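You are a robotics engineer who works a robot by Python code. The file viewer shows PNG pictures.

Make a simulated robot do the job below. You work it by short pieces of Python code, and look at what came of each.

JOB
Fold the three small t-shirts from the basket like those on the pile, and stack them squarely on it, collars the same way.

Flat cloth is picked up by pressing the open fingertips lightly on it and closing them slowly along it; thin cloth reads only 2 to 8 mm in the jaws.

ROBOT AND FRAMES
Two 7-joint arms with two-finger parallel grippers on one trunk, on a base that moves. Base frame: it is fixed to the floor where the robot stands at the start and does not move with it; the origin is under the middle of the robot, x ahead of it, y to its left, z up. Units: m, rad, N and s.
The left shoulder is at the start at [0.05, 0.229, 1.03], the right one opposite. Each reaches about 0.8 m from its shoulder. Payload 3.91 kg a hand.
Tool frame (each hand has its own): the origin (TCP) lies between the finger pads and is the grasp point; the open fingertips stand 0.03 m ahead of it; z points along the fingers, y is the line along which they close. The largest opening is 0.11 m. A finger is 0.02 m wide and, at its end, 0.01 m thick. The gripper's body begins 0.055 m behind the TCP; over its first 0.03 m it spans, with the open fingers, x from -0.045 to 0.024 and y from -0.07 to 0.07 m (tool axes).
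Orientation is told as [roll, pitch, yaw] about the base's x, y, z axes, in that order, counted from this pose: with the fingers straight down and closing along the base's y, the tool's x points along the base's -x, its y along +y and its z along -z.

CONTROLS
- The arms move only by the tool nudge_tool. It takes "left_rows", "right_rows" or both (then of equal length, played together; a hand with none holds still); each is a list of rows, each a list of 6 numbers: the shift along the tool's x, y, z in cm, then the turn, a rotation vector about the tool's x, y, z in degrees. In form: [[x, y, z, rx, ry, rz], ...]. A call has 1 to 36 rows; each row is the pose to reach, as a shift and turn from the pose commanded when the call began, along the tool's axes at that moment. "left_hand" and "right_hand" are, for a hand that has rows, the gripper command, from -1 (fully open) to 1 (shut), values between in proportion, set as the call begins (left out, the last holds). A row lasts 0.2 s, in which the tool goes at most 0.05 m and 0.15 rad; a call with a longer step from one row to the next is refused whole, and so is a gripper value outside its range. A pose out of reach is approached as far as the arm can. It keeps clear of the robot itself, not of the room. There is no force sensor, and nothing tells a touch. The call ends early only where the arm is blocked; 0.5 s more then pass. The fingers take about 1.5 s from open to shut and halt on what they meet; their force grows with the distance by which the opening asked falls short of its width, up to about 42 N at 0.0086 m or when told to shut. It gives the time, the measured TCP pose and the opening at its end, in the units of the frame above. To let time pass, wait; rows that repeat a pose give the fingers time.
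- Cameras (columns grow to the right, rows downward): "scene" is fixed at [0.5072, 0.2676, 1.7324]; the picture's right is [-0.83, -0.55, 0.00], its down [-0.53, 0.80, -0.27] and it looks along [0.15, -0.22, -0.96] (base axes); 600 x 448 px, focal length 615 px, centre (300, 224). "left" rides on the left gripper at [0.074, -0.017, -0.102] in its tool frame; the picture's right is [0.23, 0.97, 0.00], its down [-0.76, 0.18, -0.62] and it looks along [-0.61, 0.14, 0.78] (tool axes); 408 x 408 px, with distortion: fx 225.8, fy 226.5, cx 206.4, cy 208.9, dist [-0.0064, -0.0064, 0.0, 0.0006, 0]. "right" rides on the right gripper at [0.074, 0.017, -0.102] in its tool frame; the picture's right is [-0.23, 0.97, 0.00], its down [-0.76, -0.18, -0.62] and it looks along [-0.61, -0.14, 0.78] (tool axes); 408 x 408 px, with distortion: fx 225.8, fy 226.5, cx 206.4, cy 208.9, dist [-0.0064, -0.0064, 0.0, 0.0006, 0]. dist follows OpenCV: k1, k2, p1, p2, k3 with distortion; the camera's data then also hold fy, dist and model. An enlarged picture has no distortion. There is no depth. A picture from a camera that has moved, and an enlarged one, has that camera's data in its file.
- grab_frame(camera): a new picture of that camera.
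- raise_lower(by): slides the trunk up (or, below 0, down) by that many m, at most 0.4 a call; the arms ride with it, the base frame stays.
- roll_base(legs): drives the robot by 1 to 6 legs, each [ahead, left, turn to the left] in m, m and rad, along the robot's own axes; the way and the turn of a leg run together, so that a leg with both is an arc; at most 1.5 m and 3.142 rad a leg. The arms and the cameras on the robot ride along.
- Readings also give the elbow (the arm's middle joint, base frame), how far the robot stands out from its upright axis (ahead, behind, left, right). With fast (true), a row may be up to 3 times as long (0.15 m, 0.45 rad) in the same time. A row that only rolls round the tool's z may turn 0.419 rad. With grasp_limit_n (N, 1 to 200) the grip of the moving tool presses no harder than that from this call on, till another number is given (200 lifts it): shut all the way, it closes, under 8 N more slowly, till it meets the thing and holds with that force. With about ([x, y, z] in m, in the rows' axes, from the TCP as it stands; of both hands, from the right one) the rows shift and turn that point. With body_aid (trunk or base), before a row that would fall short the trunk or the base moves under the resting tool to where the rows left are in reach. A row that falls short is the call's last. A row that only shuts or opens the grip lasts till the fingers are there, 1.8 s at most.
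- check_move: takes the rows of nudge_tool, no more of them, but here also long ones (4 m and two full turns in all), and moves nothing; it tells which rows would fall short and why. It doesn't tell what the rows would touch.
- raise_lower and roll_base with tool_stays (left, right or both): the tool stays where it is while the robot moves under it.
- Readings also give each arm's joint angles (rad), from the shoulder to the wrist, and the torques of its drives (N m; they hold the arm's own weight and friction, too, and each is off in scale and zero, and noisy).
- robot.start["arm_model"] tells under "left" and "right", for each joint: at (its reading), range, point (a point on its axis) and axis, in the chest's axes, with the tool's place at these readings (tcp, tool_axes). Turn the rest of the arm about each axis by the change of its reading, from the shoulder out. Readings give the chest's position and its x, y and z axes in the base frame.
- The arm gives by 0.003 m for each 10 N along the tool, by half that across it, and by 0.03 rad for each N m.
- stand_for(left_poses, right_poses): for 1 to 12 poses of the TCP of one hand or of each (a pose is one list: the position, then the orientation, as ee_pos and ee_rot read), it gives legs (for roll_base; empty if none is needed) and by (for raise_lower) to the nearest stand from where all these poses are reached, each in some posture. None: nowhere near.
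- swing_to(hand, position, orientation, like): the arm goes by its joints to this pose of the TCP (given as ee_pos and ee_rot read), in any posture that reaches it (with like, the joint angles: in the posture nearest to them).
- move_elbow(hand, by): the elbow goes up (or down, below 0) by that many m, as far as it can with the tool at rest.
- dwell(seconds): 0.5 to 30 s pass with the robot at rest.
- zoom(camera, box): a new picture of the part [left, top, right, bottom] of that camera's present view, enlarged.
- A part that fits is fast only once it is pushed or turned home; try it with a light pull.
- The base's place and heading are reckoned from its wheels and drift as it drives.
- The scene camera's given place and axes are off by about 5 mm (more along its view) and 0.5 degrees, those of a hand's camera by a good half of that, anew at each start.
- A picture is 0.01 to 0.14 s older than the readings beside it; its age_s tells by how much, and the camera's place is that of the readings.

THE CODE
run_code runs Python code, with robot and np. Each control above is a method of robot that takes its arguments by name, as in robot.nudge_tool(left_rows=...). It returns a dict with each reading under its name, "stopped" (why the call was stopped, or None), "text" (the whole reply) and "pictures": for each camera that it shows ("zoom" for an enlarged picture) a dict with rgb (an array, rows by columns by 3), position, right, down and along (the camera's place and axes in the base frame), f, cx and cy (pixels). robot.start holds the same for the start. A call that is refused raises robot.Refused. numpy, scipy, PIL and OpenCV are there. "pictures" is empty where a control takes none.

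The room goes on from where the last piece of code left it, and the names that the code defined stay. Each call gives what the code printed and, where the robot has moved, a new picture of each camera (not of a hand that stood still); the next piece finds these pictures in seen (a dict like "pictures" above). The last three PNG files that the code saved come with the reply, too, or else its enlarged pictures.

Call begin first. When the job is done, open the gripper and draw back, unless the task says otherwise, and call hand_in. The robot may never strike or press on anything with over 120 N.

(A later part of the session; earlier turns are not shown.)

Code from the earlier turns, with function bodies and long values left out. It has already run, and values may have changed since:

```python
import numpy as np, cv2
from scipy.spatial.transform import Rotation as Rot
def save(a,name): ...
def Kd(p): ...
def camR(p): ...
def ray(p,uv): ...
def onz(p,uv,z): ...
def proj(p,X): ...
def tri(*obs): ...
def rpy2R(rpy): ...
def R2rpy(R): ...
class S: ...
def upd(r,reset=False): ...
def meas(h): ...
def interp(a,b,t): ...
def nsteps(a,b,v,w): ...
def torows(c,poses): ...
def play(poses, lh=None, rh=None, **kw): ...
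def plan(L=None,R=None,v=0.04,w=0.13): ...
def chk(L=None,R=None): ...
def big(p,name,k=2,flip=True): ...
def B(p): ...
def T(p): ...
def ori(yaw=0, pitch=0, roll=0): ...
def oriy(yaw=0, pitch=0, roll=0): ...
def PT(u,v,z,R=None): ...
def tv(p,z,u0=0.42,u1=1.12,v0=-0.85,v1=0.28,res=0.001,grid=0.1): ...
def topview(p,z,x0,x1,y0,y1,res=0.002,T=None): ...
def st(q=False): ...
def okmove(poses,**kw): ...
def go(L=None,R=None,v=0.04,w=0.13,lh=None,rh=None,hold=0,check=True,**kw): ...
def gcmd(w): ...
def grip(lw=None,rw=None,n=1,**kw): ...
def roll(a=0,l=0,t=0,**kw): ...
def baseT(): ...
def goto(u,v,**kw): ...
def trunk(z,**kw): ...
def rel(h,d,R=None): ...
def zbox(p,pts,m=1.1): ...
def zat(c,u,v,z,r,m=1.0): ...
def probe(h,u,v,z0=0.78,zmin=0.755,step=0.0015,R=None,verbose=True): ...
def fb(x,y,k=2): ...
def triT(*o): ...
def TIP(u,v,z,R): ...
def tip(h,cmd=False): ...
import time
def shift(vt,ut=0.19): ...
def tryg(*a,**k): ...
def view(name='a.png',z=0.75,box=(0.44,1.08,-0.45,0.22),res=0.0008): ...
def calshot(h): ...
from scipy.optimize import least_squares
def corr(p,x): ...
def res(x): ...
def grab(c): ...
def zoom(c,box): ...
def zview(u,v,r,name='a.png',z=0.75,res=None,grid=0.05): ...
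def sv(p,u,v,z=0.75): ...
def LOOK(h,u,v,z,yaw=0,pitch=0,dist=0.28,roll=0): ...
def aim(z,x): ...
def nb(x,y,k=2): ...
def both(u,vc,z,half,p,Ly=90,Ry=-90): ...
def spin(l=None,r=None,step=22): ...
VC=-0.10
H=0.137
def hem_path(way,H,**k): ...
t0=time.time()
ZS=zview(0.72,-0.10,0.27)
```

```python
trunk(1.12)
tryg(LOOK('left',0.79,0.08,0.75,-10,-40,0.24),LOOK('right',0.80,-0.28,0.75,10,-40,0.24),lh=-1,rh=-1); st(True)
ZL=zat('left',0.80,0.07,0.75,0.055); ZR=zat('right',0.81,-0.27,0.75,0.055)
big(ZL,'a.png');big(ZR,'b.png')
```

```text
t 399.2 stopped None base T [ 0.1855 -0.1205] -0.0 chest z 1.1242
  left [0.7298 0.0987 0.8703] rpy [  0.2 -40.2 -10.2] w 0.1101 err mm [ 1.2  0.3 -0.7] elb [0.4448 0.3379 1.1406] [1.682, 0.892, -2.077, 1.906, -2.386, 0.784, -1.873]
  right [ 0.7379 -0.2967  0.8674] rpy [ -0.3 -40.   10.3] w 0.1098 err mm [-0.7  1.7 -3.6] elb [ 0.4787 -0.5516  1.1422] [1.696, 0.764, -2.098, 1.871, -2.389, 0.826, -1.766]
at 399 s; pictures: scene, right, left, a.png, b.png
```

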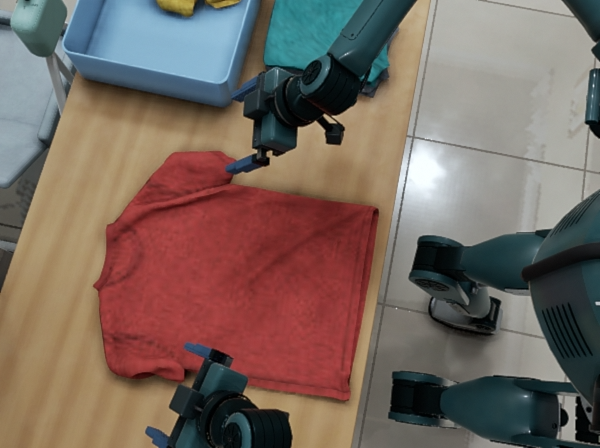

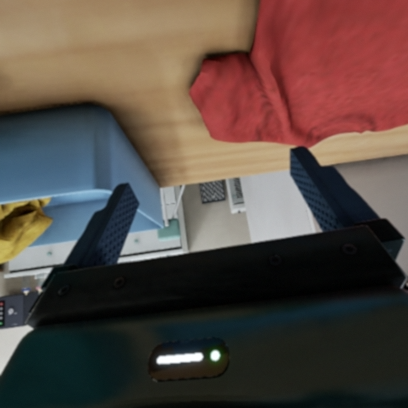

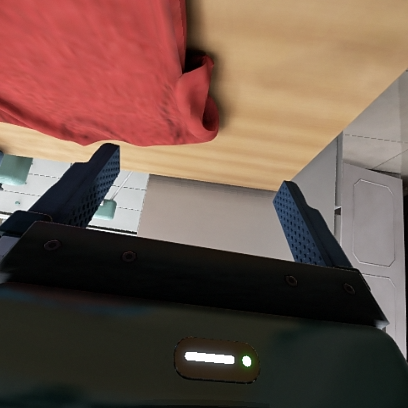

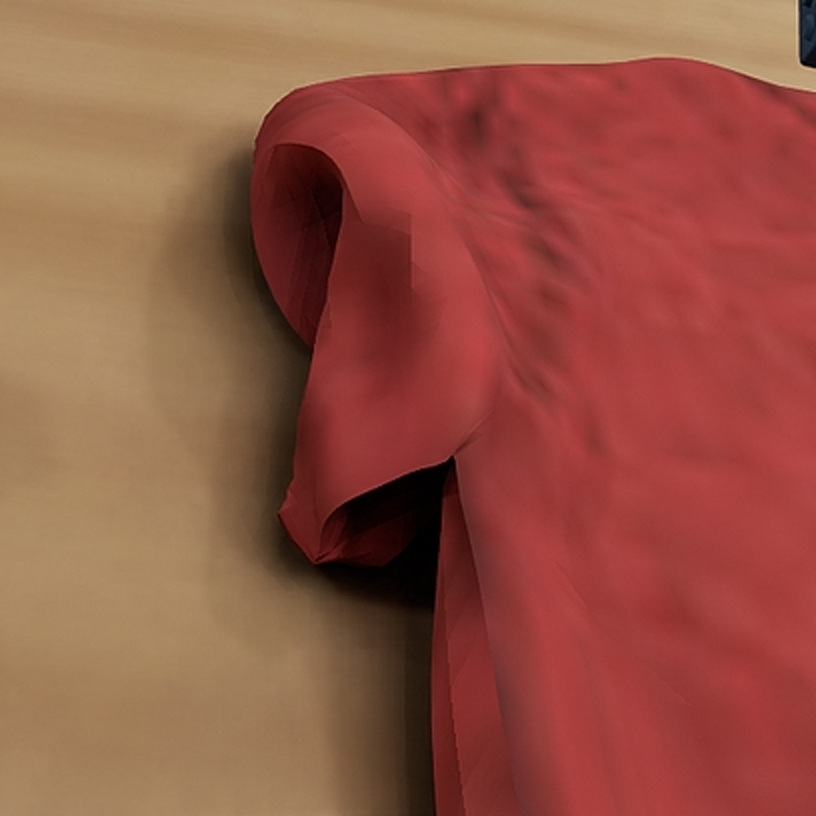

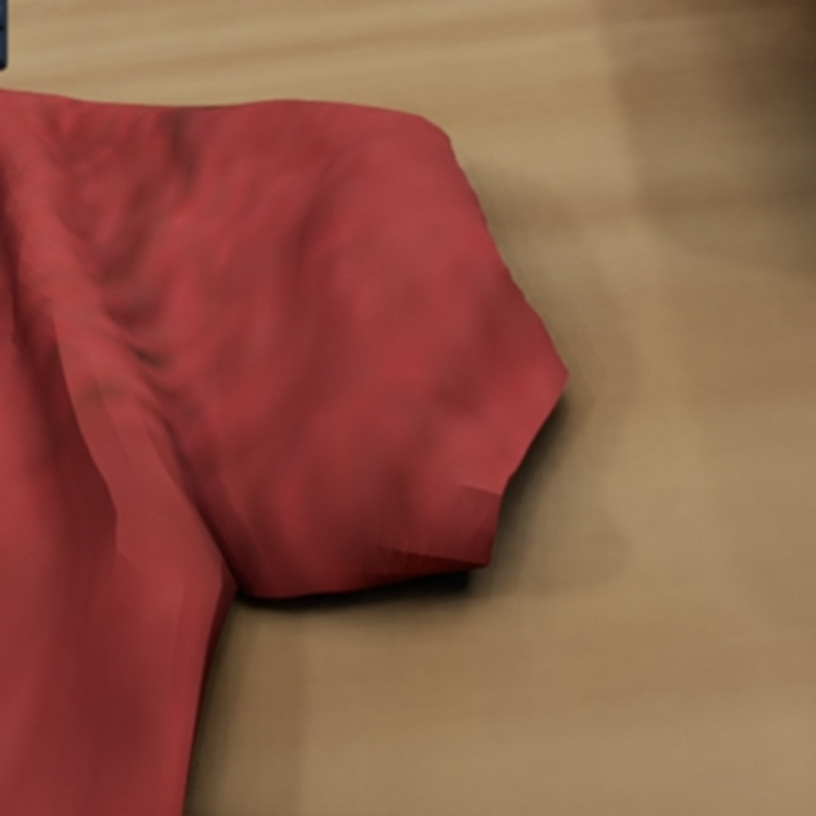

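```python
print('armpit',triT(sv(ZS,0.755,0.066),(ZL,fb(453,457))))
print('bend',triT(sv(ZS,0.751,0.084),(ZL,fb(318,563))))
print('outer',triT(sv(ZS,0.765,0.088),(ZL,fb(280,515))))
print('top',triT(sv(ZS,0.85,0.097),(ZL,fb(255,150))))
print('R armpit',triT(sv(ZS,0.761,-0.244),(ZR,fb(238,592))))
print('R low',triT(sv(ZS,0.759,-0.286),(ZR,fb(490,566))))
print('R mid',triT(sv(ZS,0.793,-0.296),(ZR,fb(569,375))))
print('R top',triT(sv(ZS,0.868,-0.277),(ZR,fb(445,128))))
```

```text
armpit (array([0.7513, 0.0666, 0.7711]), [0.0006, 0.0006])
bend (array([0.7504, 0.0835, 0.7527]), [0.0005, 0.0005])
outer (array([0.7661, 0.0879, 0.7442]), [0.0003, 0.0003])
top (array([0.849 , 0.0969, 0.7535]), [0.0, 0.0])
R armpit (array([ 0.762 , -0.2453,  0.7495]), [0.0014, 0.0014])
R low (array([ 0.7576, -0.2834,  0.7553]), [0.0007, 0.0007])
R mid (array([ 0.7926, -0.2956,  0.7533]), [0.0008, 0.0008])
R top (array([ 0.8657, -0.2747,  0.7589]), [0.0008, 0.0008])
at 399 s; pictures: none, as the robot has not moved
```

```python
go(TIP(0.70,0.12,0.86,ori(0,-30)),TIP(0.72,-0.20,0.84,ori(0,-20)),rh=1)
spin(l=-180)
Rl=ori(180,-52); W=0.05
def finger_at(u,v,z,R,side,W):
    # put the tip of the finger on tool side*y at (u,v,z)
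    return (B([u,v,z])-0.03*R[:,2]-side*(W/2+0.005)*R[:,1],R)
print(T(Rl[:,1]))
Rp=ori(0,-15,15)
tryg(finger_at(0.725,0.077,0.775,Rl,1,W),TIP(0.78,-0.07,0.79,Rp),lh=gcmd(W),hold=2)
go(None,TIP(0.78,-0.07,0.742,Rp),v=0.015)
go(finger_at(0.735,0.077,0.751,Rl,1,W),v=0.015); st(True)
ZL=zoom('left',[110,60,300,250]); big(ZL,'a.png',2,False)
```

```text
[-0. -1. -0.]
not moved: left hand would fall short: row 4 (row 4: joint 5 at its end (1 is at the shoulder); short by 0.021 m and 0.087 rad; another posture of the arm reaches the last pose; with body_aid the robot looks for a place from which the rows are in reach)
Traceback (most recent call last):
  File "code86", line 12, in <module>
    go(finger_at(0.735,0.077,0.751,Rl,1,W),v=0.015); st(True)
    ~~^^^^^^^^^^^^^^^^^^^^^^^^^^^^^^^^^^^^^^^^^^^^^
RuntimeError: not moved: left hand would fall short: row 7, 8, 9 (row 7: joint 5 at its end (1 is at the shoulder); short by 0.004 m and 0.017 rad; another posture of the arm reaches the last pose; with body_aid the robot looks for a place from which the rows are in reach)
at 405 s; pictures: scene, right, left
```

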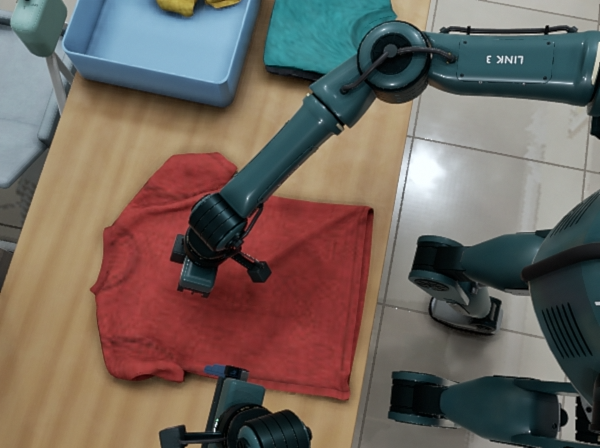

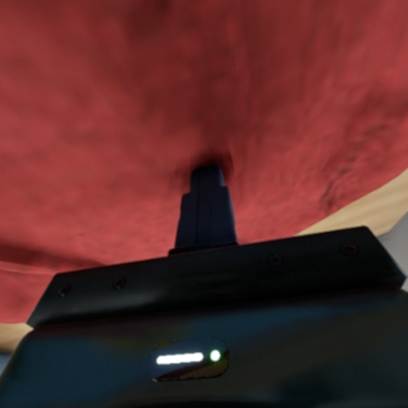

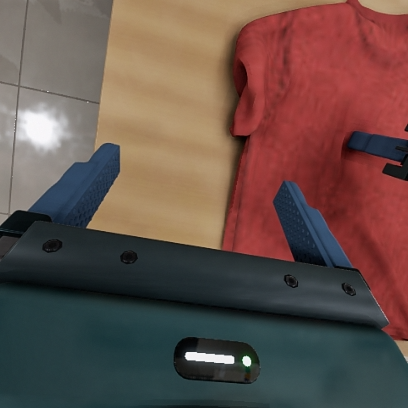

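```python
def elbow(h,by):
    keep=dict(S.cmd); r=upd(robot.move_elbow(hand=h,by=by)); return r
elbow('left',-0.13); st(True)
go(finger_at(0.725,0.077,0.778,Rl,1,W),lh=gcmd(W),hold=2)
go(finger_at(0.738,0.078,0.753,Rl,1,W),v=0.015); st(True)
ZL=zoom('left',[110,60,300,250]); big(ZL,'a.png',2,False)
```

```text
t 407.4 stopped None base T [ 0.1855 -0.1205] -0.0 chest z 1.1243
  left [0.6846 0.1205 0.8859] rpy [   0.1   30.  -179.9] w 0.1101 err mm [-0.4  0.5 -0.1] elb [0.3899 0.3243 0.9618] [0.684, 0.817, -0.716, 2.016, -2.433, 1.543, 0.801]
  right [ 0.7742 -0.076   0.7738] rpy [ 15.  -15.4  -0.4] w 0.0 err mm [1.7 1.7 3.8] elb [ 0.5457 -0.341   1.0558] [1.367, 0.042, -1.855, 0.949, -1.648, 0.848, -2.187]
Traceback (most recent call last):
  File "code87", line 5, in <module>
    go(finger_at(0.725,0.077,0.778,Rl,1,W),lh=gcmd(W),hold=2)
    ~~^^^^^^^^^^^^^^^^^^^^^^^^^^^^^^^^^^^^^^^^^^^^^^^^^^^^^^^
RuntimeError: not moved: left hand would fall short: row 3 (row 3: joint 5 at its end (1 is at the shoulder); short by 0.025 m and 0.105 rad; another posture of the arm reaches the last pose; with body_aid the robot looks for a place from which the rows are in reach)
at 407 s; pictures: scene
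```

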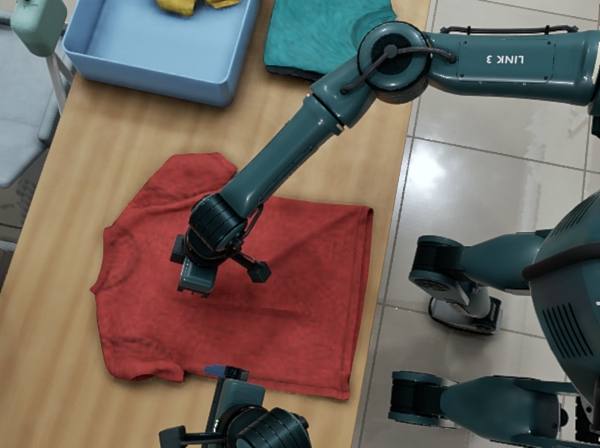

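```python
AM=robot.start['arm_model']
def chest():
    return np.array(S.last['chest position']),np.array(S.last['chest axes']).T
def fk(h,q,pts=False):
    m=AM[h]; M=np.eye(3); t=np.zeros(3); P=[]
    for i in range(7):
        p=np.array(m['point'][i]); a=np.array(m['axis'][i]); a=a/np.linalg.norm(a)
        P.append(M@p+t)
        Ri=Rot.from_rotvec(a*(q[i]-m['at'][i])).as_matrix()
        t=M@(p-Ri@p)+t; M=M@Ri
    c,C=chest()
    out=(C@(M@np.array(m['tcp'])+t)+c, C@M@np.array(m['tool_axes']).T)
    return (out,[C@p+c for p in P]) if pts else out
def ik(h,pose,q0,wreg=0.02):
    lo,hi=np.array(AM[h]['range']).T; q0=np.clip(np.array(q0,float),lo+0.03,hi-0.03)
    def f(q):
        p,R=fk(h,q); return np.r_[(p-pose[0])*10,Rot.from_matrix(R.T@pose[1]).as_rotvec()*2,wreg*(q-q0)]
    s=least_squares(f,q0,bounds=(lo+0.02,hi-0.02)); return s.x,float(np.linalg.norm(s.fun[:3])/10),float(np.linalg.norm(s.fun[3:6])/2)
def qof(h): return np.array(S.last[h+'_joint angles'])
for h in ('left','right'):
    p,R=fk(h,qof(h)); print(p-meas(h)[0],Rot.from_matrix(R.T@meas(h)[1]).as_rotvec())
q=qof('left'); qf=q.copy(); qf[4]+=np.pi; qf[5]*=-1; qf[6]-=np.pi
for name,pose in [('tunnel',finger_at(0.738,0.078,0.753,Rl,1,W)),('hem',TIP(0.52,0.04,0.75,ori(90,-45))),('hem-90',TIP(0.52,0.04,0.75,ori(-90,-45))),('down0',TIP(0.6,0.0,0.75,ori(0,0))),('down-90',TIP(0.6,0.0,0.75,ori(-90,0))),('far180',TIP(0.8,0.1,0.75,ori(180,-10))),('far180b',TIP(0.8,-0.08,0.75,ori(180,-10)))]:
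    for q7 in (-2,1):
        q0=np.array([1.4,0.8,-1.5,1.9,0.9,-1.3,q7]); x,e1,e2=ik('left',pose,q0)
        if e1+e2<0.01: print(name,np.round(x,2),round(e1,4),round(e2,3),T(fk('left',x,True)[1][3]))
```

```text
[-0.001   0.0012  0.0006] [0.0002 0.0009 0.0008]
[0.0002 0.     0.0017] [ 0.0004  0.0016 -0.0003]
tunnel [ 0.96  0.89 -1.59  1.83  0.05 -0.94 -1.59] 0.0 0.0 [0.4089 0.3384 1.0027]
tunnel [ 1.65  0.6  -2.55  1.83  0.04 -0.91 -0.85] 0.0 0.0 [0.4993 0.277  1.1284]
hem [ 1.3   0.62 -2.4   2.39 -0.04 -1.6  -2.5 ] 0.0 0.0 [0.4829 0.2809 1.0409]
hem [ 0.25  0.86 -1.29  2.39 -0.31 -1.45  2.98] 0.0 0.0 [0.2962 0.3326 0.9162]
hem-90 [ 0.4   0.88 -1.44  2.39 -0.28 -1.48 -0.06] 0.0 0.0 [0.3216 0.3366 0.9297]
hem-90 [ 1.25  0.67 -2.34  2.39 -0.07 -1.59  0.57] 0.0 0.0 [0.4714 0.2915 1.0309]
down0 [ 1.89  0.24 -2.55  1.81 -1.36  0.65 -1.85] 0.0 0.001 [0.5306 0.1732 1.2058]
down0 [ 1.17  0.61 -1.57  1.81  1.19 -1.43  1.22] 0.0 0.0 [0.4813 0.2716 1.0203]
down-90 [ 1.01  0.6  -1.38  1.81  1.1  -1.55 -0.4 ] 0.0 0.0 [0.466  0.2687 0.9865]
down-90 [ 1.28  0.6  -1.71  1.81  1.26 -1.34 -0.32] 0.0 0.0 [0.4918 0.27   1.046 ]
far180 [ 1.21  0.49 -1.44  1.05  1.22 -1.23 -2.56] 0.0 0.0 [0.5029 0.2398 1.0286]
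far180 [ 1.29  0.49 -1.6   1.05  1.33 -1.17 -2.53] 0.0001 0.001 [0.5082 0.2407 1.0463]
far180b [ 1.23  0.04 -1.45  0.78  1.13 -1.28 -2.37] 0.0001 0.0 [0.5311 0.1047 1.0228]
far180b [ 1.29  0.05 -1.6   0.78  1.27 -1.22 -2.35] 0.0001 0.001 [0.5358 0.1056 1.0374]
at 407 s; pictures: none, as the robot has not moved
```

```python
go(TIP(0.66,0.14,0.95,ori(180,-20)),TIP(0.775,-0.075,0.80,Rp),v=0.03)
go(None,TIP(0.66,-0.34,0.97,ori(0,-20)))
def swing(h,pose,like):
    x,e1,e2=ik(h,pose,like); print(np.round(x,2),e1,e2)
    r=robot.swing_to(hand=h,position=[float(a) for a in pose[0]],orientation=[float(a) for a in R2rpy(pose[1])],like=[float(a) for a in x])
    upd(r); S.cmd[h]=meas(h); return r
swing('left',TIP(0.68,0.14,0.97,ori(180,-25)),[1.5,0.8,-1.5,1.8,1.2,-1.4,-2.0]); st(True)
swing('right',TIP(0.68,-0.34,0.97,ori(0,-25)),[1.5,0.8,-1.5,1.8,1.2,-1.4,1.0]); st(True)
```

```text
[ 1.59  1.07 -1.43  2.04  1.29 -1.45 -2.17] 7.169738729928741e-06 3.0222394645769443e-05
t 416.5 stopped None base T [ 0.1855 -0.1205] -0.0 chest z 1.1191
  left [0.6688 0.1399 0.9966] rpy [  0.3  25.1 180. ] w 0.1101 err mm [0. 0. 0.] elb [0.4028 0.3718 1.1233] [1.581, 1.075, -1.414, 2.042, 1.295, -1.461, -2.18]
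  right [ 0.651  -0.3375  0.9993] rpy [ -0.1 -20.2  -0.2] w 0.0 err mm [1.3 2.5 1.1] elb [ 0.4229 -0.587   1.1973] [2.014, 0.951, -1.901, 2.056, -1.646, 1.323, -2.028]
[ 1.59  0.98 -1.43  2.06  1.27 -1.5   1.08] 6.755123421459941e-06 1.6115059133179585e-05
t 421.1 stopped None base T [ 0.1855 -0.1205] -0.0 chest z 1.1198
  left [0.6688 0.1404 0.9968] rpy [   0.3   25.2 -179.8] w 0.1101 err mm [-0.   0.4  0.2] elb [0.4036 0.378  1.121 ] [1.557, 1.075, -1.386, 2.042, 1.286, -1.471, -2.183]
  right [ 0.6661 -0.3394  0.9971] rpy [  0.2 -25.1  -0.2] w 0.0 err mm [0. 0. 0.] elb [ 0.4342 -0.5939  1.1177] [1.548, 0.977, -1.375, 2.061, 1.257, -1.524, 1.075]
at 421 s; pictures: scene, right, left
```

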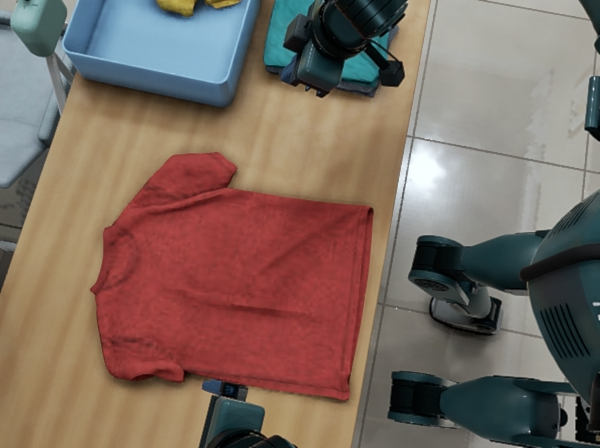

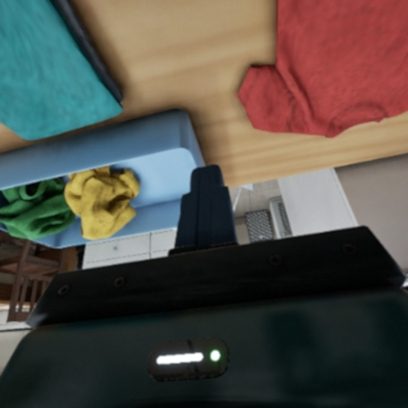

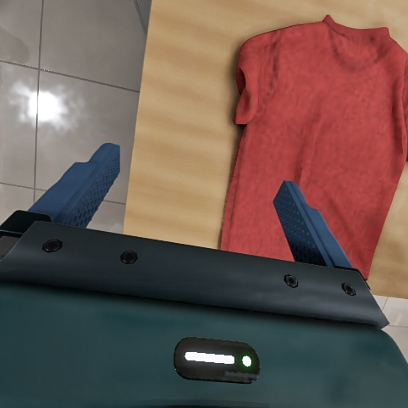

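```python
go(finger_at(0.715,0.077,0.80,Rl,1,W),TIP(0.78,-0.08,0.79,Rp),lh=gcmd(W),hold=2)
go(None,TIP(0.78,-0.08,0.743,Rp),v=0.015)
go([finger_at(0.725,0.078,0.765,Rl,1,W),finger_at(0.738,0.078,0.753,Rl,1,W)],v=0.015); st(True)
ZL=zoom('left',[130,80,310,260]); big(ZL,'a.png',2,False)
```

```text
t 426.3 stopped None base T [ 0.1855 -0.1205] -0.0 chest z 1.1207
  left [0.7138 0.1078 0.7723] rpy [ -0.7  51.7 179.6] w 0.0499 err mm [-0.5 -0.2  0.8] elb [0.4118 0.341  1.0072] [1.004, 0.894, -1.635, 1.848, 0.063, -0.953, -1.574]
  right [ 0.7728 -0.0892  0.7749] rpy [ 14.7 -15.4   0. ] w 0.0 err mm [ 0.3 -1.4  3.9] elb [ 0.529  -0.3582  1.0053] [1.182, 0.101, -1.468, 0.998, 1.155, -1.047, 0.895]
at 426 s; pictures: scene, right, left, a.png
```

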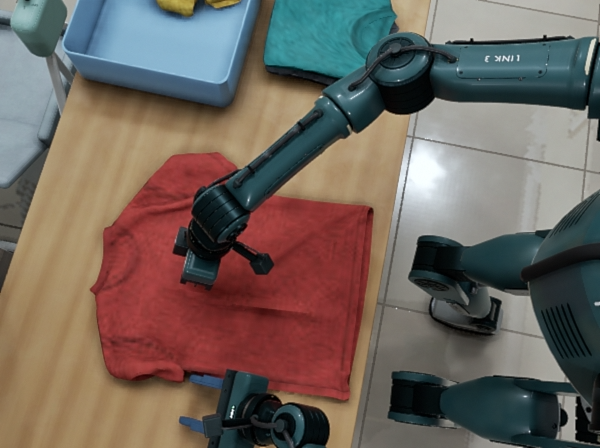

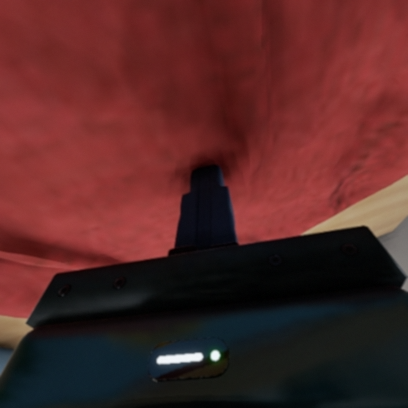

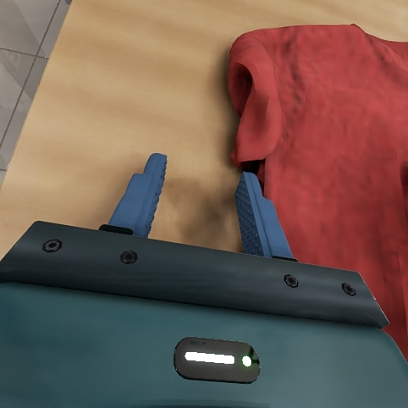

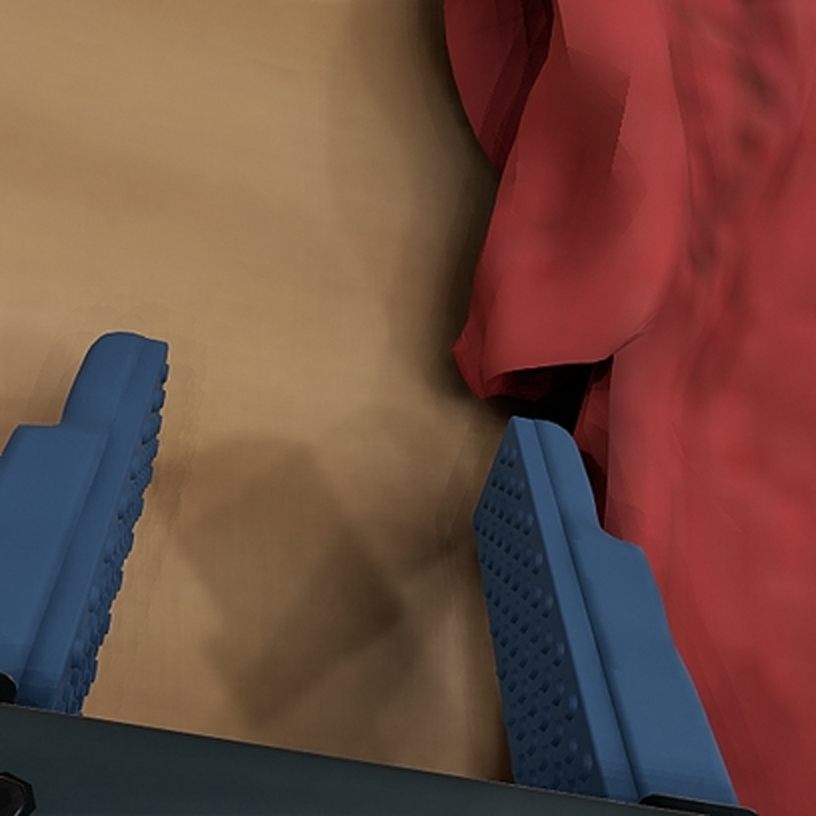

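```python
go([finger_at(0.745,0.076,0.751,Rl,1,W),finger_at(0.785,0.074,0.751,Rl,1,W)],v=0.012); st()
ZL=zoom('left',[110,30,330,250]); big(ZL,'a.png',1.5,False)
go([finger_at(0.79,0.085,0.765,Rl,1,W),finger_at(0.795,0.105,0.77,Rl,1,W)],v=0.012); st()
ZL=zoom('left',[110,30,330,250]); big(ZL,'b.png',1.5,False)
```

```text
t 428.4 stopped None base T [ 0.1855 -0.1205] -0.0 chest z 1.1207
  left [0.7588 0.1053 0.7696] rpy [ -0.7  51.7 179.6] w 0.0499 err mm [-2.6  1.3  0.1] elb [0.4359 0.3203 1.0078] 
  right [ 0.7728 -0.0892  0.7749] rpy [ 14.7 -15.4   0. ] w 0.0 err mm [ 0.3 -1.4  3.9] elb [ 0.529  -0.3582  1.0053] 
t 429.6 stopped None base T [ 0.1855 -0.1205] -0.0 chest z 1.1207
  left [0.7681 0.1375 0.7883] rpy [ -0.7  51.7 179.6] w 0.0499 err mm [-3.3  2.5 -0.2] elb [0.4252 0.3383 1.0185] 
  right [ 0.7728 -0.0892  0.7749] rpy [ 14.7 -15.4   0. ] w 0.0 err mm [ 0.3 -1.4  3.9] elb [ 0.529  -0.3582  1.0053]
at 430 s; pictures: scene, left, a.png, b.png
```

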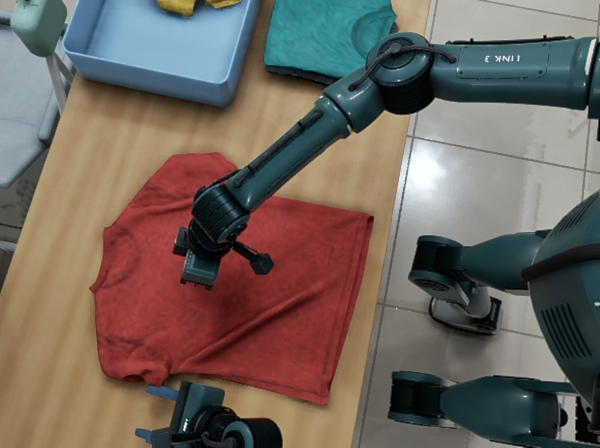

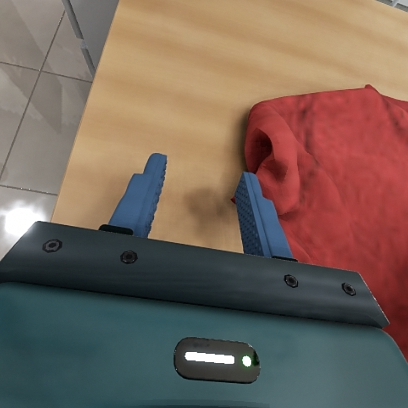

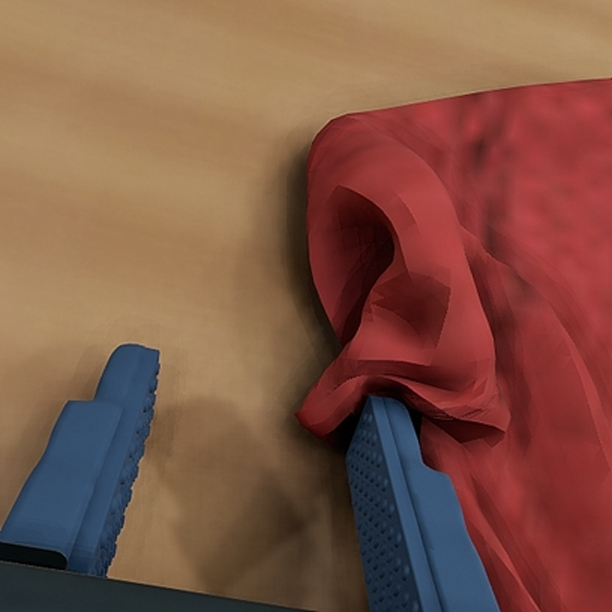

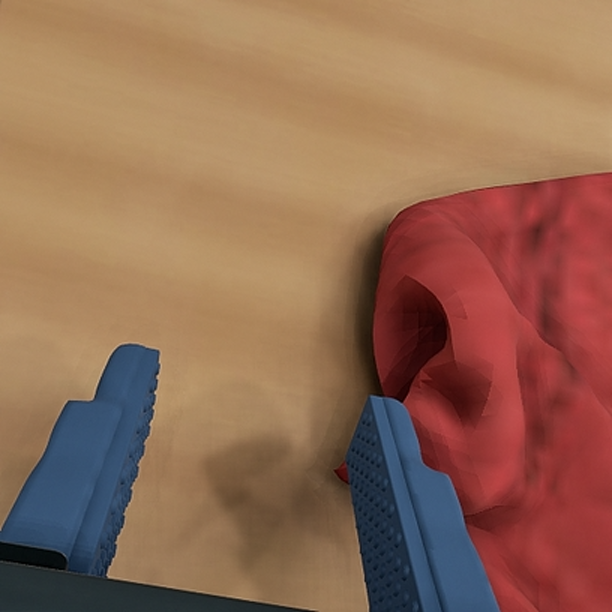

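```python
go([finger_at(0.79,0.12,0.80,Rl,1,W),LOOK('left',0.81,0.09,0.75,150,20,0.22)]); st(True)
ZL=zat('left',0.82,0.08,0.755,0.06); big(ZL,'b.png',2,False)
go(PT(0.62,0.26,0.93,ori(180,-10)))
ZS=zview(0.80,0.05,0.12)
```

```text
t 431.6 stopped None base T [ 0.1855 -0.1205] -0.0 chest z 1.1211
  left [0.7438 0.1195 0.8455] rpy [ -0.3  20.  150. ] w 0.0499 err mm [-1.7  1.7 -0.3] elb [0.4582 0.3295 1.1031] [1.51, 0.841, -1.791, 1.566, 1.44, -0.967, -2.896]
  right [ 0.7728 -0.0892  0.7749] rpy [ 14.7 -15.4   0. ] w 0.0 err mm [ 0.3 -1.4  3.9] elb [ 0.529  -0.3582  1.0053] [1.182, 0.101, -1.468, 0.997, 1.155, -1.047, 0.894]
at 434 s; pictures: scene, left, b.png, a.png
```

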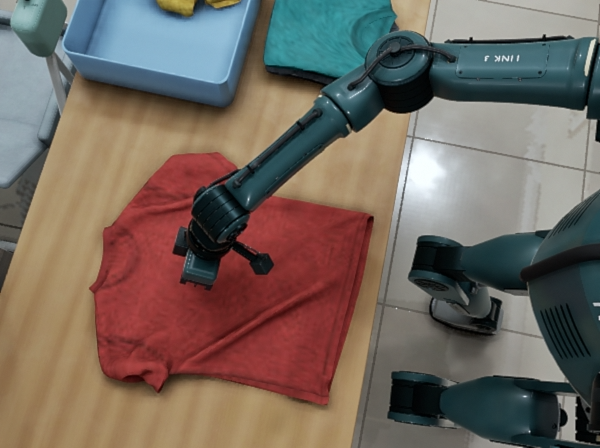

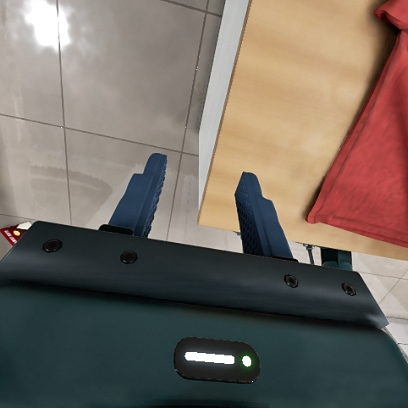

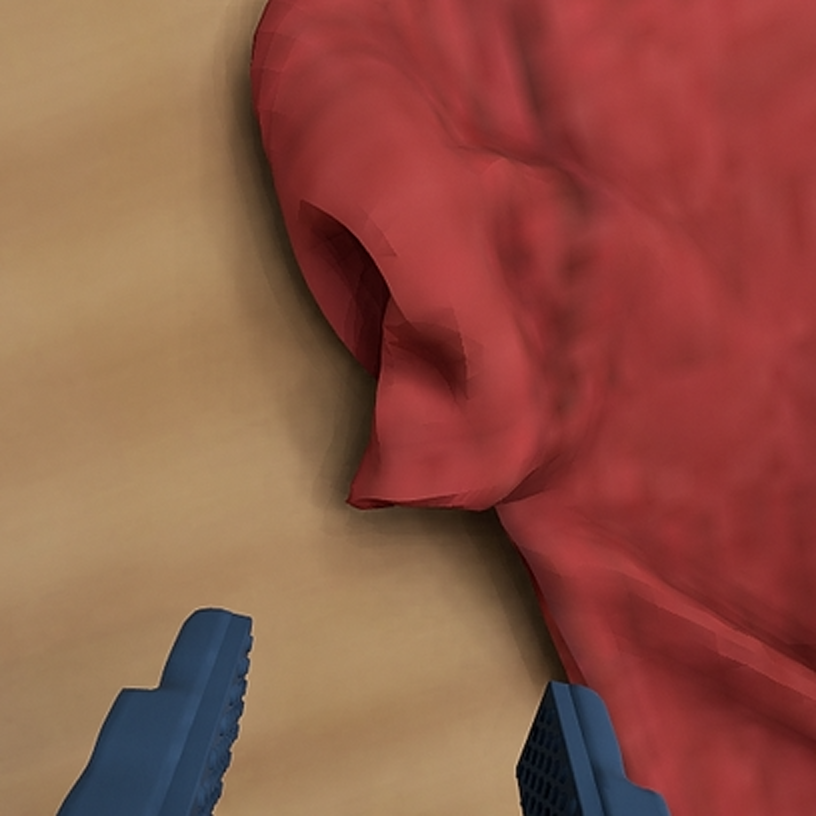

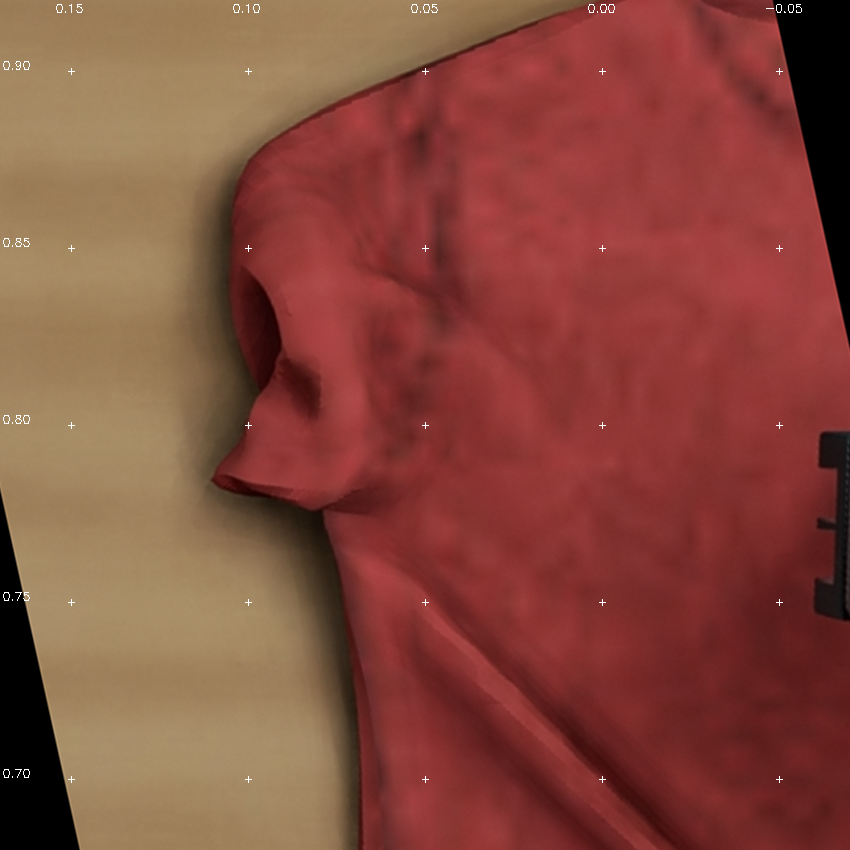

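```python
print(triT(sv(ZS,0.784,0.110),(ZL,fb(347,502))),triT(sv(ZS,0.776,0.078),(ZL,fb(495,508))))
Rl=ori(180,-8)
go(TIP(0.794,0.100,0.80,Rl),lh=gcmd(0.032),hold=2)
go(TIP(0.794,0.100,0.744,Rl),v=0.015); st()
grip(0,None,n=3,grasp_limit_n=15); st()
go([TIP(0.785,0.10,0.78,Rl),TIP(0.77,0.095,0.81,Rl)],v=0.012); st()
ZL=zoom('left',[100,10,330,240]); big(ZL,'b.png',1.5,False)
ZR=zat('right',0.8,0.08,0.78,0.06); big(ZR,'a.png',1.5)
```

```text
(array([0.7799, 0.1005, 0.8544]), [0.0185, 0.0185]) (array([0.9117, 0.0824, 0.1951]), [0.0212, 0.0212])
t 437.3 stopped None base T [ 0.1855 -0.1205] -0.0 chest z 1.1147
  left [0.7879 0.1017 0.7742] rpy [  -0.2    8.  -179.8] w 0.0326 err mm [-1.9  1.7  0.5] elb [0.5155 0.2398 1.0672] 
  right [ 0.7729 -0.089   0.7749] rpy [ 14.7 -15.4   0. ] w 0.0 err mm [ 0.4 -1.2  3.9] elb [ 0.532  -0.3603  1.0018] 
t 440.3 stopped None base T [ 0.1855 -0.1205] -0.0 chest z 1.1146
  left [0.7879 0.1017 0.7738] rpy [ -0.2   8.  179.9] w 0.0035 err mm [-1.9  1.7  0.1] elb [0.5155 0.2398 1.0672] 
  right [ 0.7728 -0.0889  0.7749] rpy [ 14.7 -15.4   0. ] w 0.0 err mm [ 0.3 -1.2  3.9] elb [ 0.5354 -0.3621  1.0043] 
t 442.1 stopped None base T [ 0.1855 -0.1205] -0.0 chest z 1.1146
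  left [0.7645 0.0959 0.8393] rpy [  -0.3    8.  -180. ] w 0.0034 err mm [-1.4  0.9 -0.4] elb [0.503  0.2704 1.0976] 
  right [ 0.7729 -0.0889  0.7749] rpy [ 14.7 -15.4   0. ] w 0.0 err mm [ 0.4 -1.1  3.9] elb [ 0.5299 -0.3611  1.0027]
at 442 s; pictures: scene, left, b.png, a.png
```

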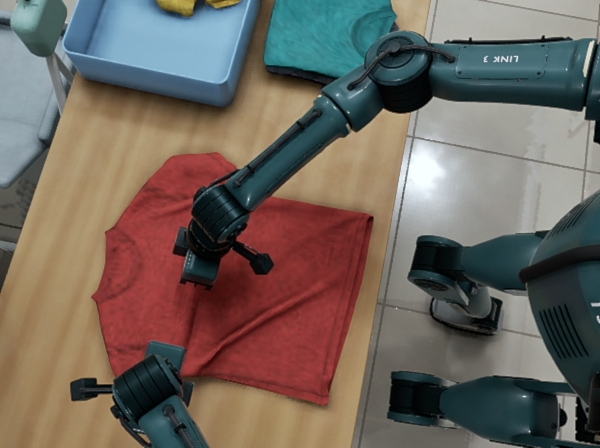

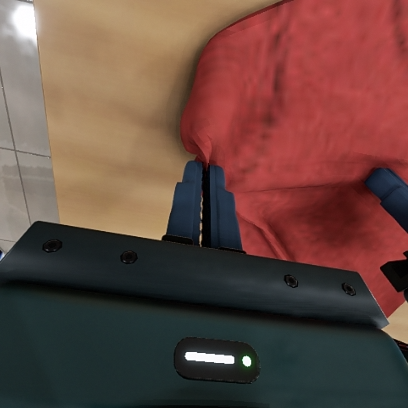

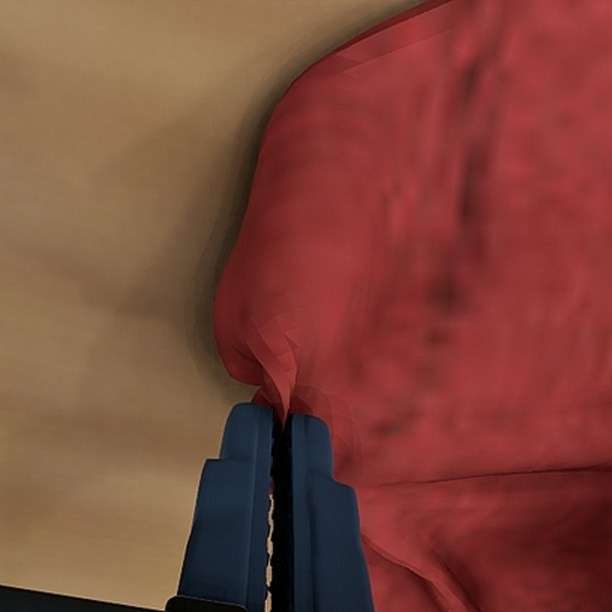

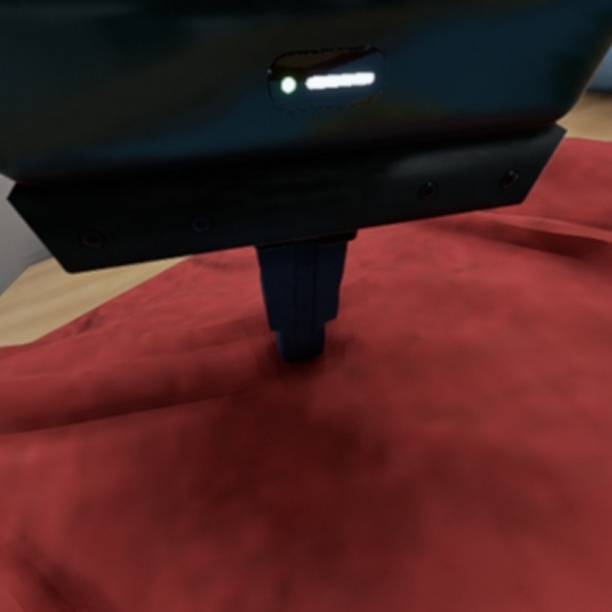

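```python
go([TIP(0.78,0.07,0.85,Rl),TIP(0.79,0.035,0.885,Rl)],v=0.015,hold=2); st()
ZL=zoom('left',[60,0,330,270]); big(ZL,'b.png',1.5,False)
```

```text
t 444.3 stopped None base T [ 0.1855 -0.1205] -0.0 chest z 1.1201
  left [0.7855 0.0343 0.9152] rpy [  -0.3    8.  -180. ] w 0.0034 err mm [-0.3 -0.7  0.5] elb [0.5273 0.2245 1.1312] 
  right [ 0.7728 -0.0888  0.7749] rpy [ 14.6 -15.4   0. ] w 0.0 err mm [ 0.3 -1.1  3.9] elb [ 0.535  -0.3582  1.0064]
at 444 s; pictures: scene, left, b.png
```

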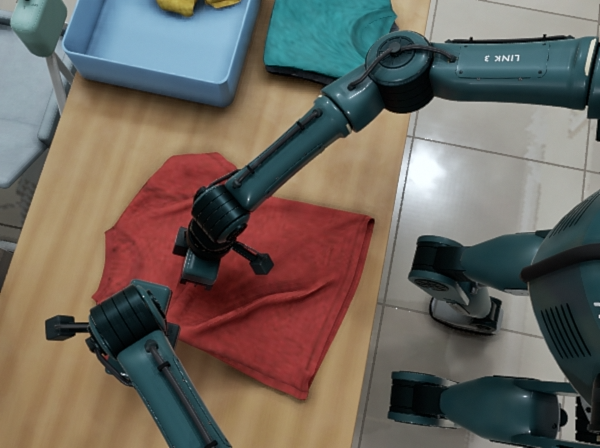

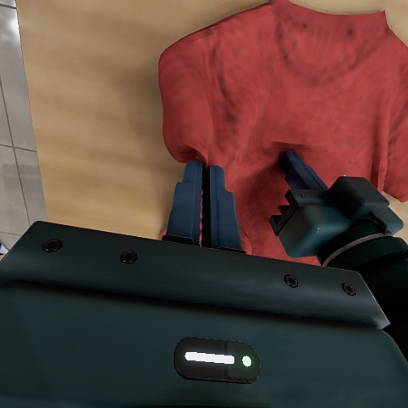

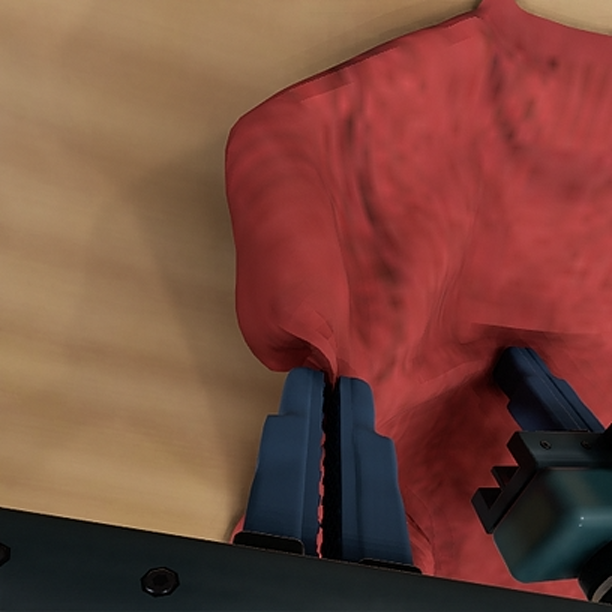

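```python
go([TIP(0.77,0.07,0.84,Rl),TIP(0.755,0.098,0.79,Rl),TIP(0.75,0.108,0.752,Rl)],v=0.015)
grip(0.03,None,n=2,grasp_limit_n=200)
go([TIP(0.745,0.115,0.80,Rl),PT(0.62,0.26,0.93,ori(180,-10))])
ZS=zview(0.72,-0.10,0.27)
```

```text
at 451 s; pictures: scene, left, a.png
```

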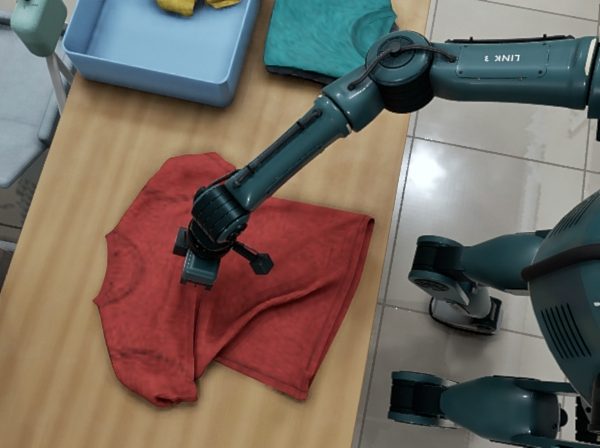

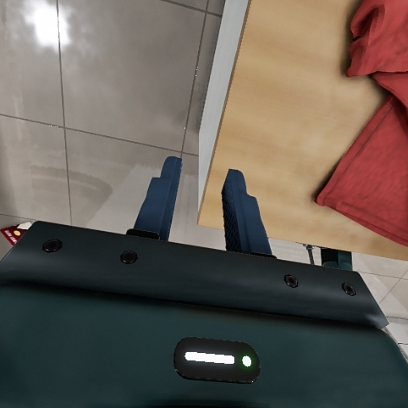

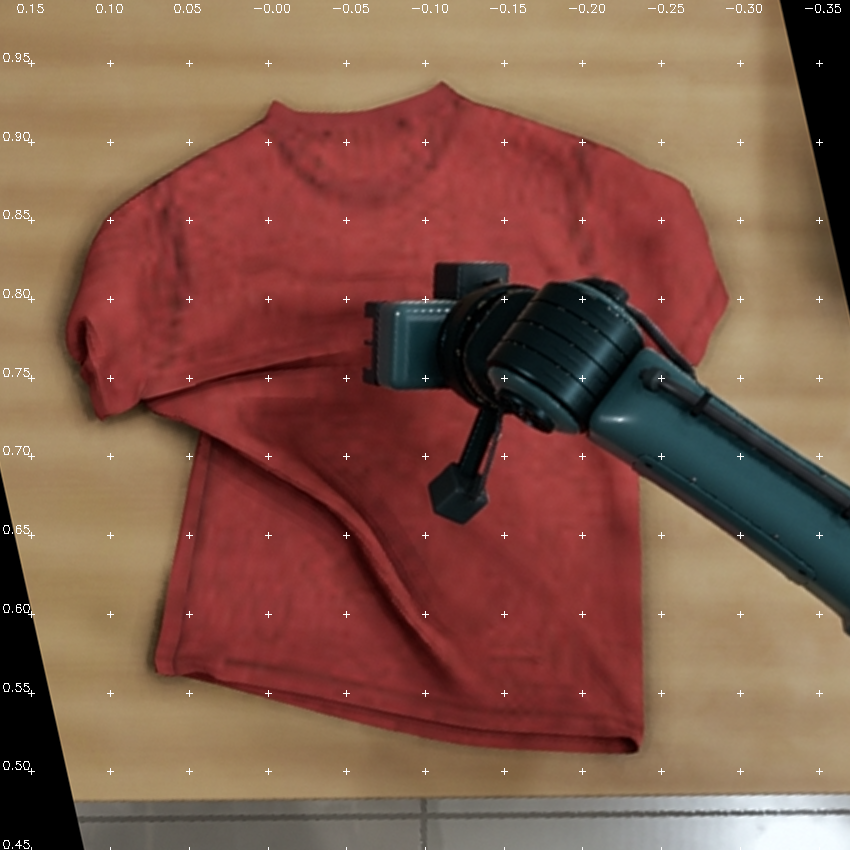

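```python
go(None,[TIP(0.775,-0.085,0.80,Rp),TIP(0.55,-0.22,0.82,ori(0,0))])
Rl=ori(180,0); Rr=ori(0,0)
go(TIP(0.579,0.057,0.78,Rl),TIP(0.527,-0.226,0.78,Rr),lh=gcmd(0.035),rh=gcmd(0.035),hold=2)
go(TIP(0.579,0.057,0.743,Rl),TIP(0.527,-0.226,0.743,Rr),v=0.012); st()
ZL=zoom('left',[120,80,290,250]); ZR=zoom('right',[120,80,290,250]); a=np.hstack([ZL['rgb'],ZR['rgb']])
grip(0,0,n=3,grasp_limit_n=15); st()
go(TIP(0.57,0.055,0.78,Rl),TIP(0.527,-0.224,0.78,Rr),v=0.015)
ZL=zoom('left',[120,80,290,250]); ZR=zoom('right',[120,80,290,250]); save(np.vstack([a,np.hstack([ZL['rgb'],ZR['rgb']])]),'a.png')
```

```text
t 457.5 stopped None base T [ 0.1855 -0.1205] -0.0 chest z 1.1214
  left [0.5761 0.059  0.7735] rpy [  -0.5   -0.2 -179.7] w 0.0354 err mm [-2.9  2.   0.5] elb [0.4681 0.3143 1.0763] 
  right [ 0.5268 -0.2269  0.7734] rpy [-0.3  0.3  0.2] w 0.035 err mm [-0.2 -0.9  0.4] elb [ 0.4772 -0.5172  1.0108] 
t 460.2 stopped None base T [ 0.1855 -0.1205] -0.0 chest z 1.1214
  left [0.5764 0.0588 0.7732] rpy [  -0.1    0.  -179.8] w 0.0028 err mm [-2.6  1.8  0.2] elb [0.468  0.3155 1.0745] 
  right [ 0.5275 -0.2269  0.7741] rpy [-0.2  0.2  0.2] w 0.0029 err mm [ 0.5 -0.9  1.1] elb [ 0.4772 -0.5204  1.0122]
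at 461 s; pictures: scene, right, left, a.png
```

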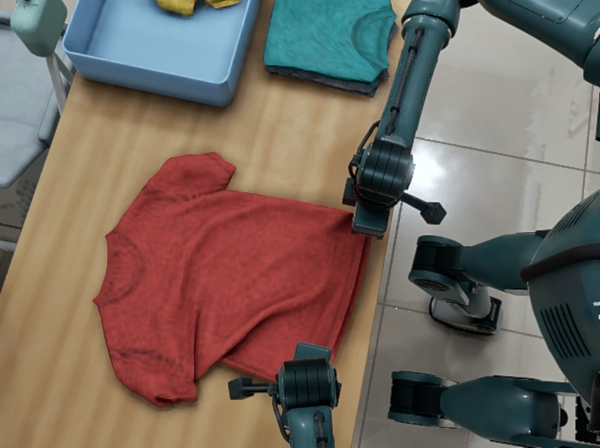

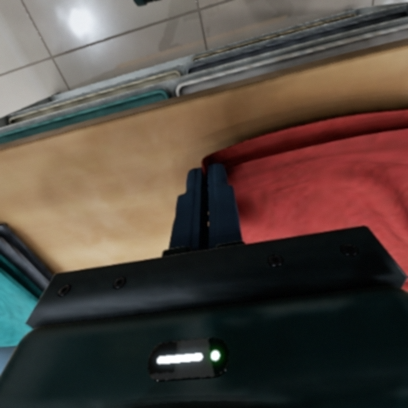

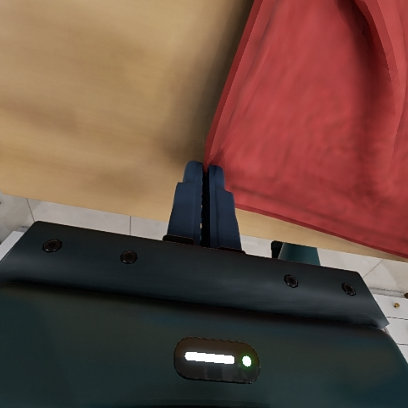

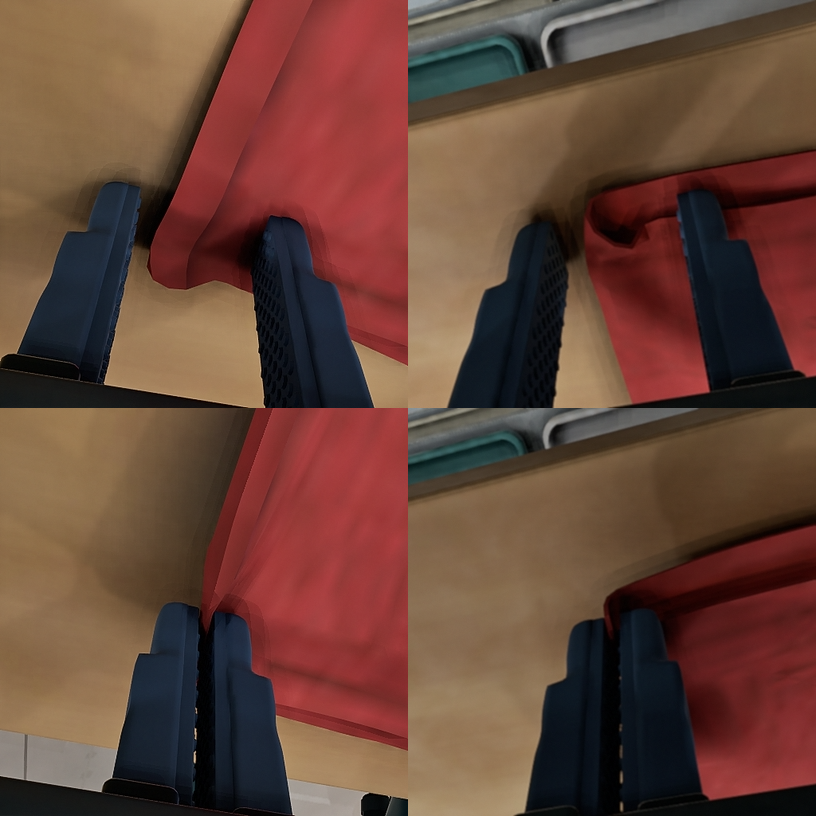

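```python
go([TIP(0.585,0.058,0.88,Rl),TIP(0.60,0.06,0.91,Rl),TIP(0.535,0.052,0.82,Rl),TIP(0.500,0.049,0.765,Rl),TIP(0.493,0.049,0.748,Rl)],
   [TIP(0.60,-0.228,0.88,Rr),TIP(0.625,-0.228,0.91,Rr),TIP(0.56,-0.236,0.82,Rr),TIP(0.525,-0.239,0.765,Rr),TIP(0.518,-0.239,0.748,Rr)],v=0.025); st()
ZS=zview(0.72,-0.10,0.27)
```

```text
t 465.2 stopped None base T [ 0.1855 -0.1205] -0.0 chest z 1.1191
  left [0.49   0.0488 0.7782] rpy [  -0.1    0.  -179.8] w 0.0027 err mm [-3.  -0.2  0.2] elb [0.4518 0.3274 1.0738] 
  right [ 0.5196 -0.2398  0.7773] rpy [-0.2  0.2  0.2] w 0.0029 err mm [ 1.6 -0.8 -0.7] elb [ 0.4685 -0.5305  1.0165]
at 465 s; pictures: scene, right, left, a.png
```

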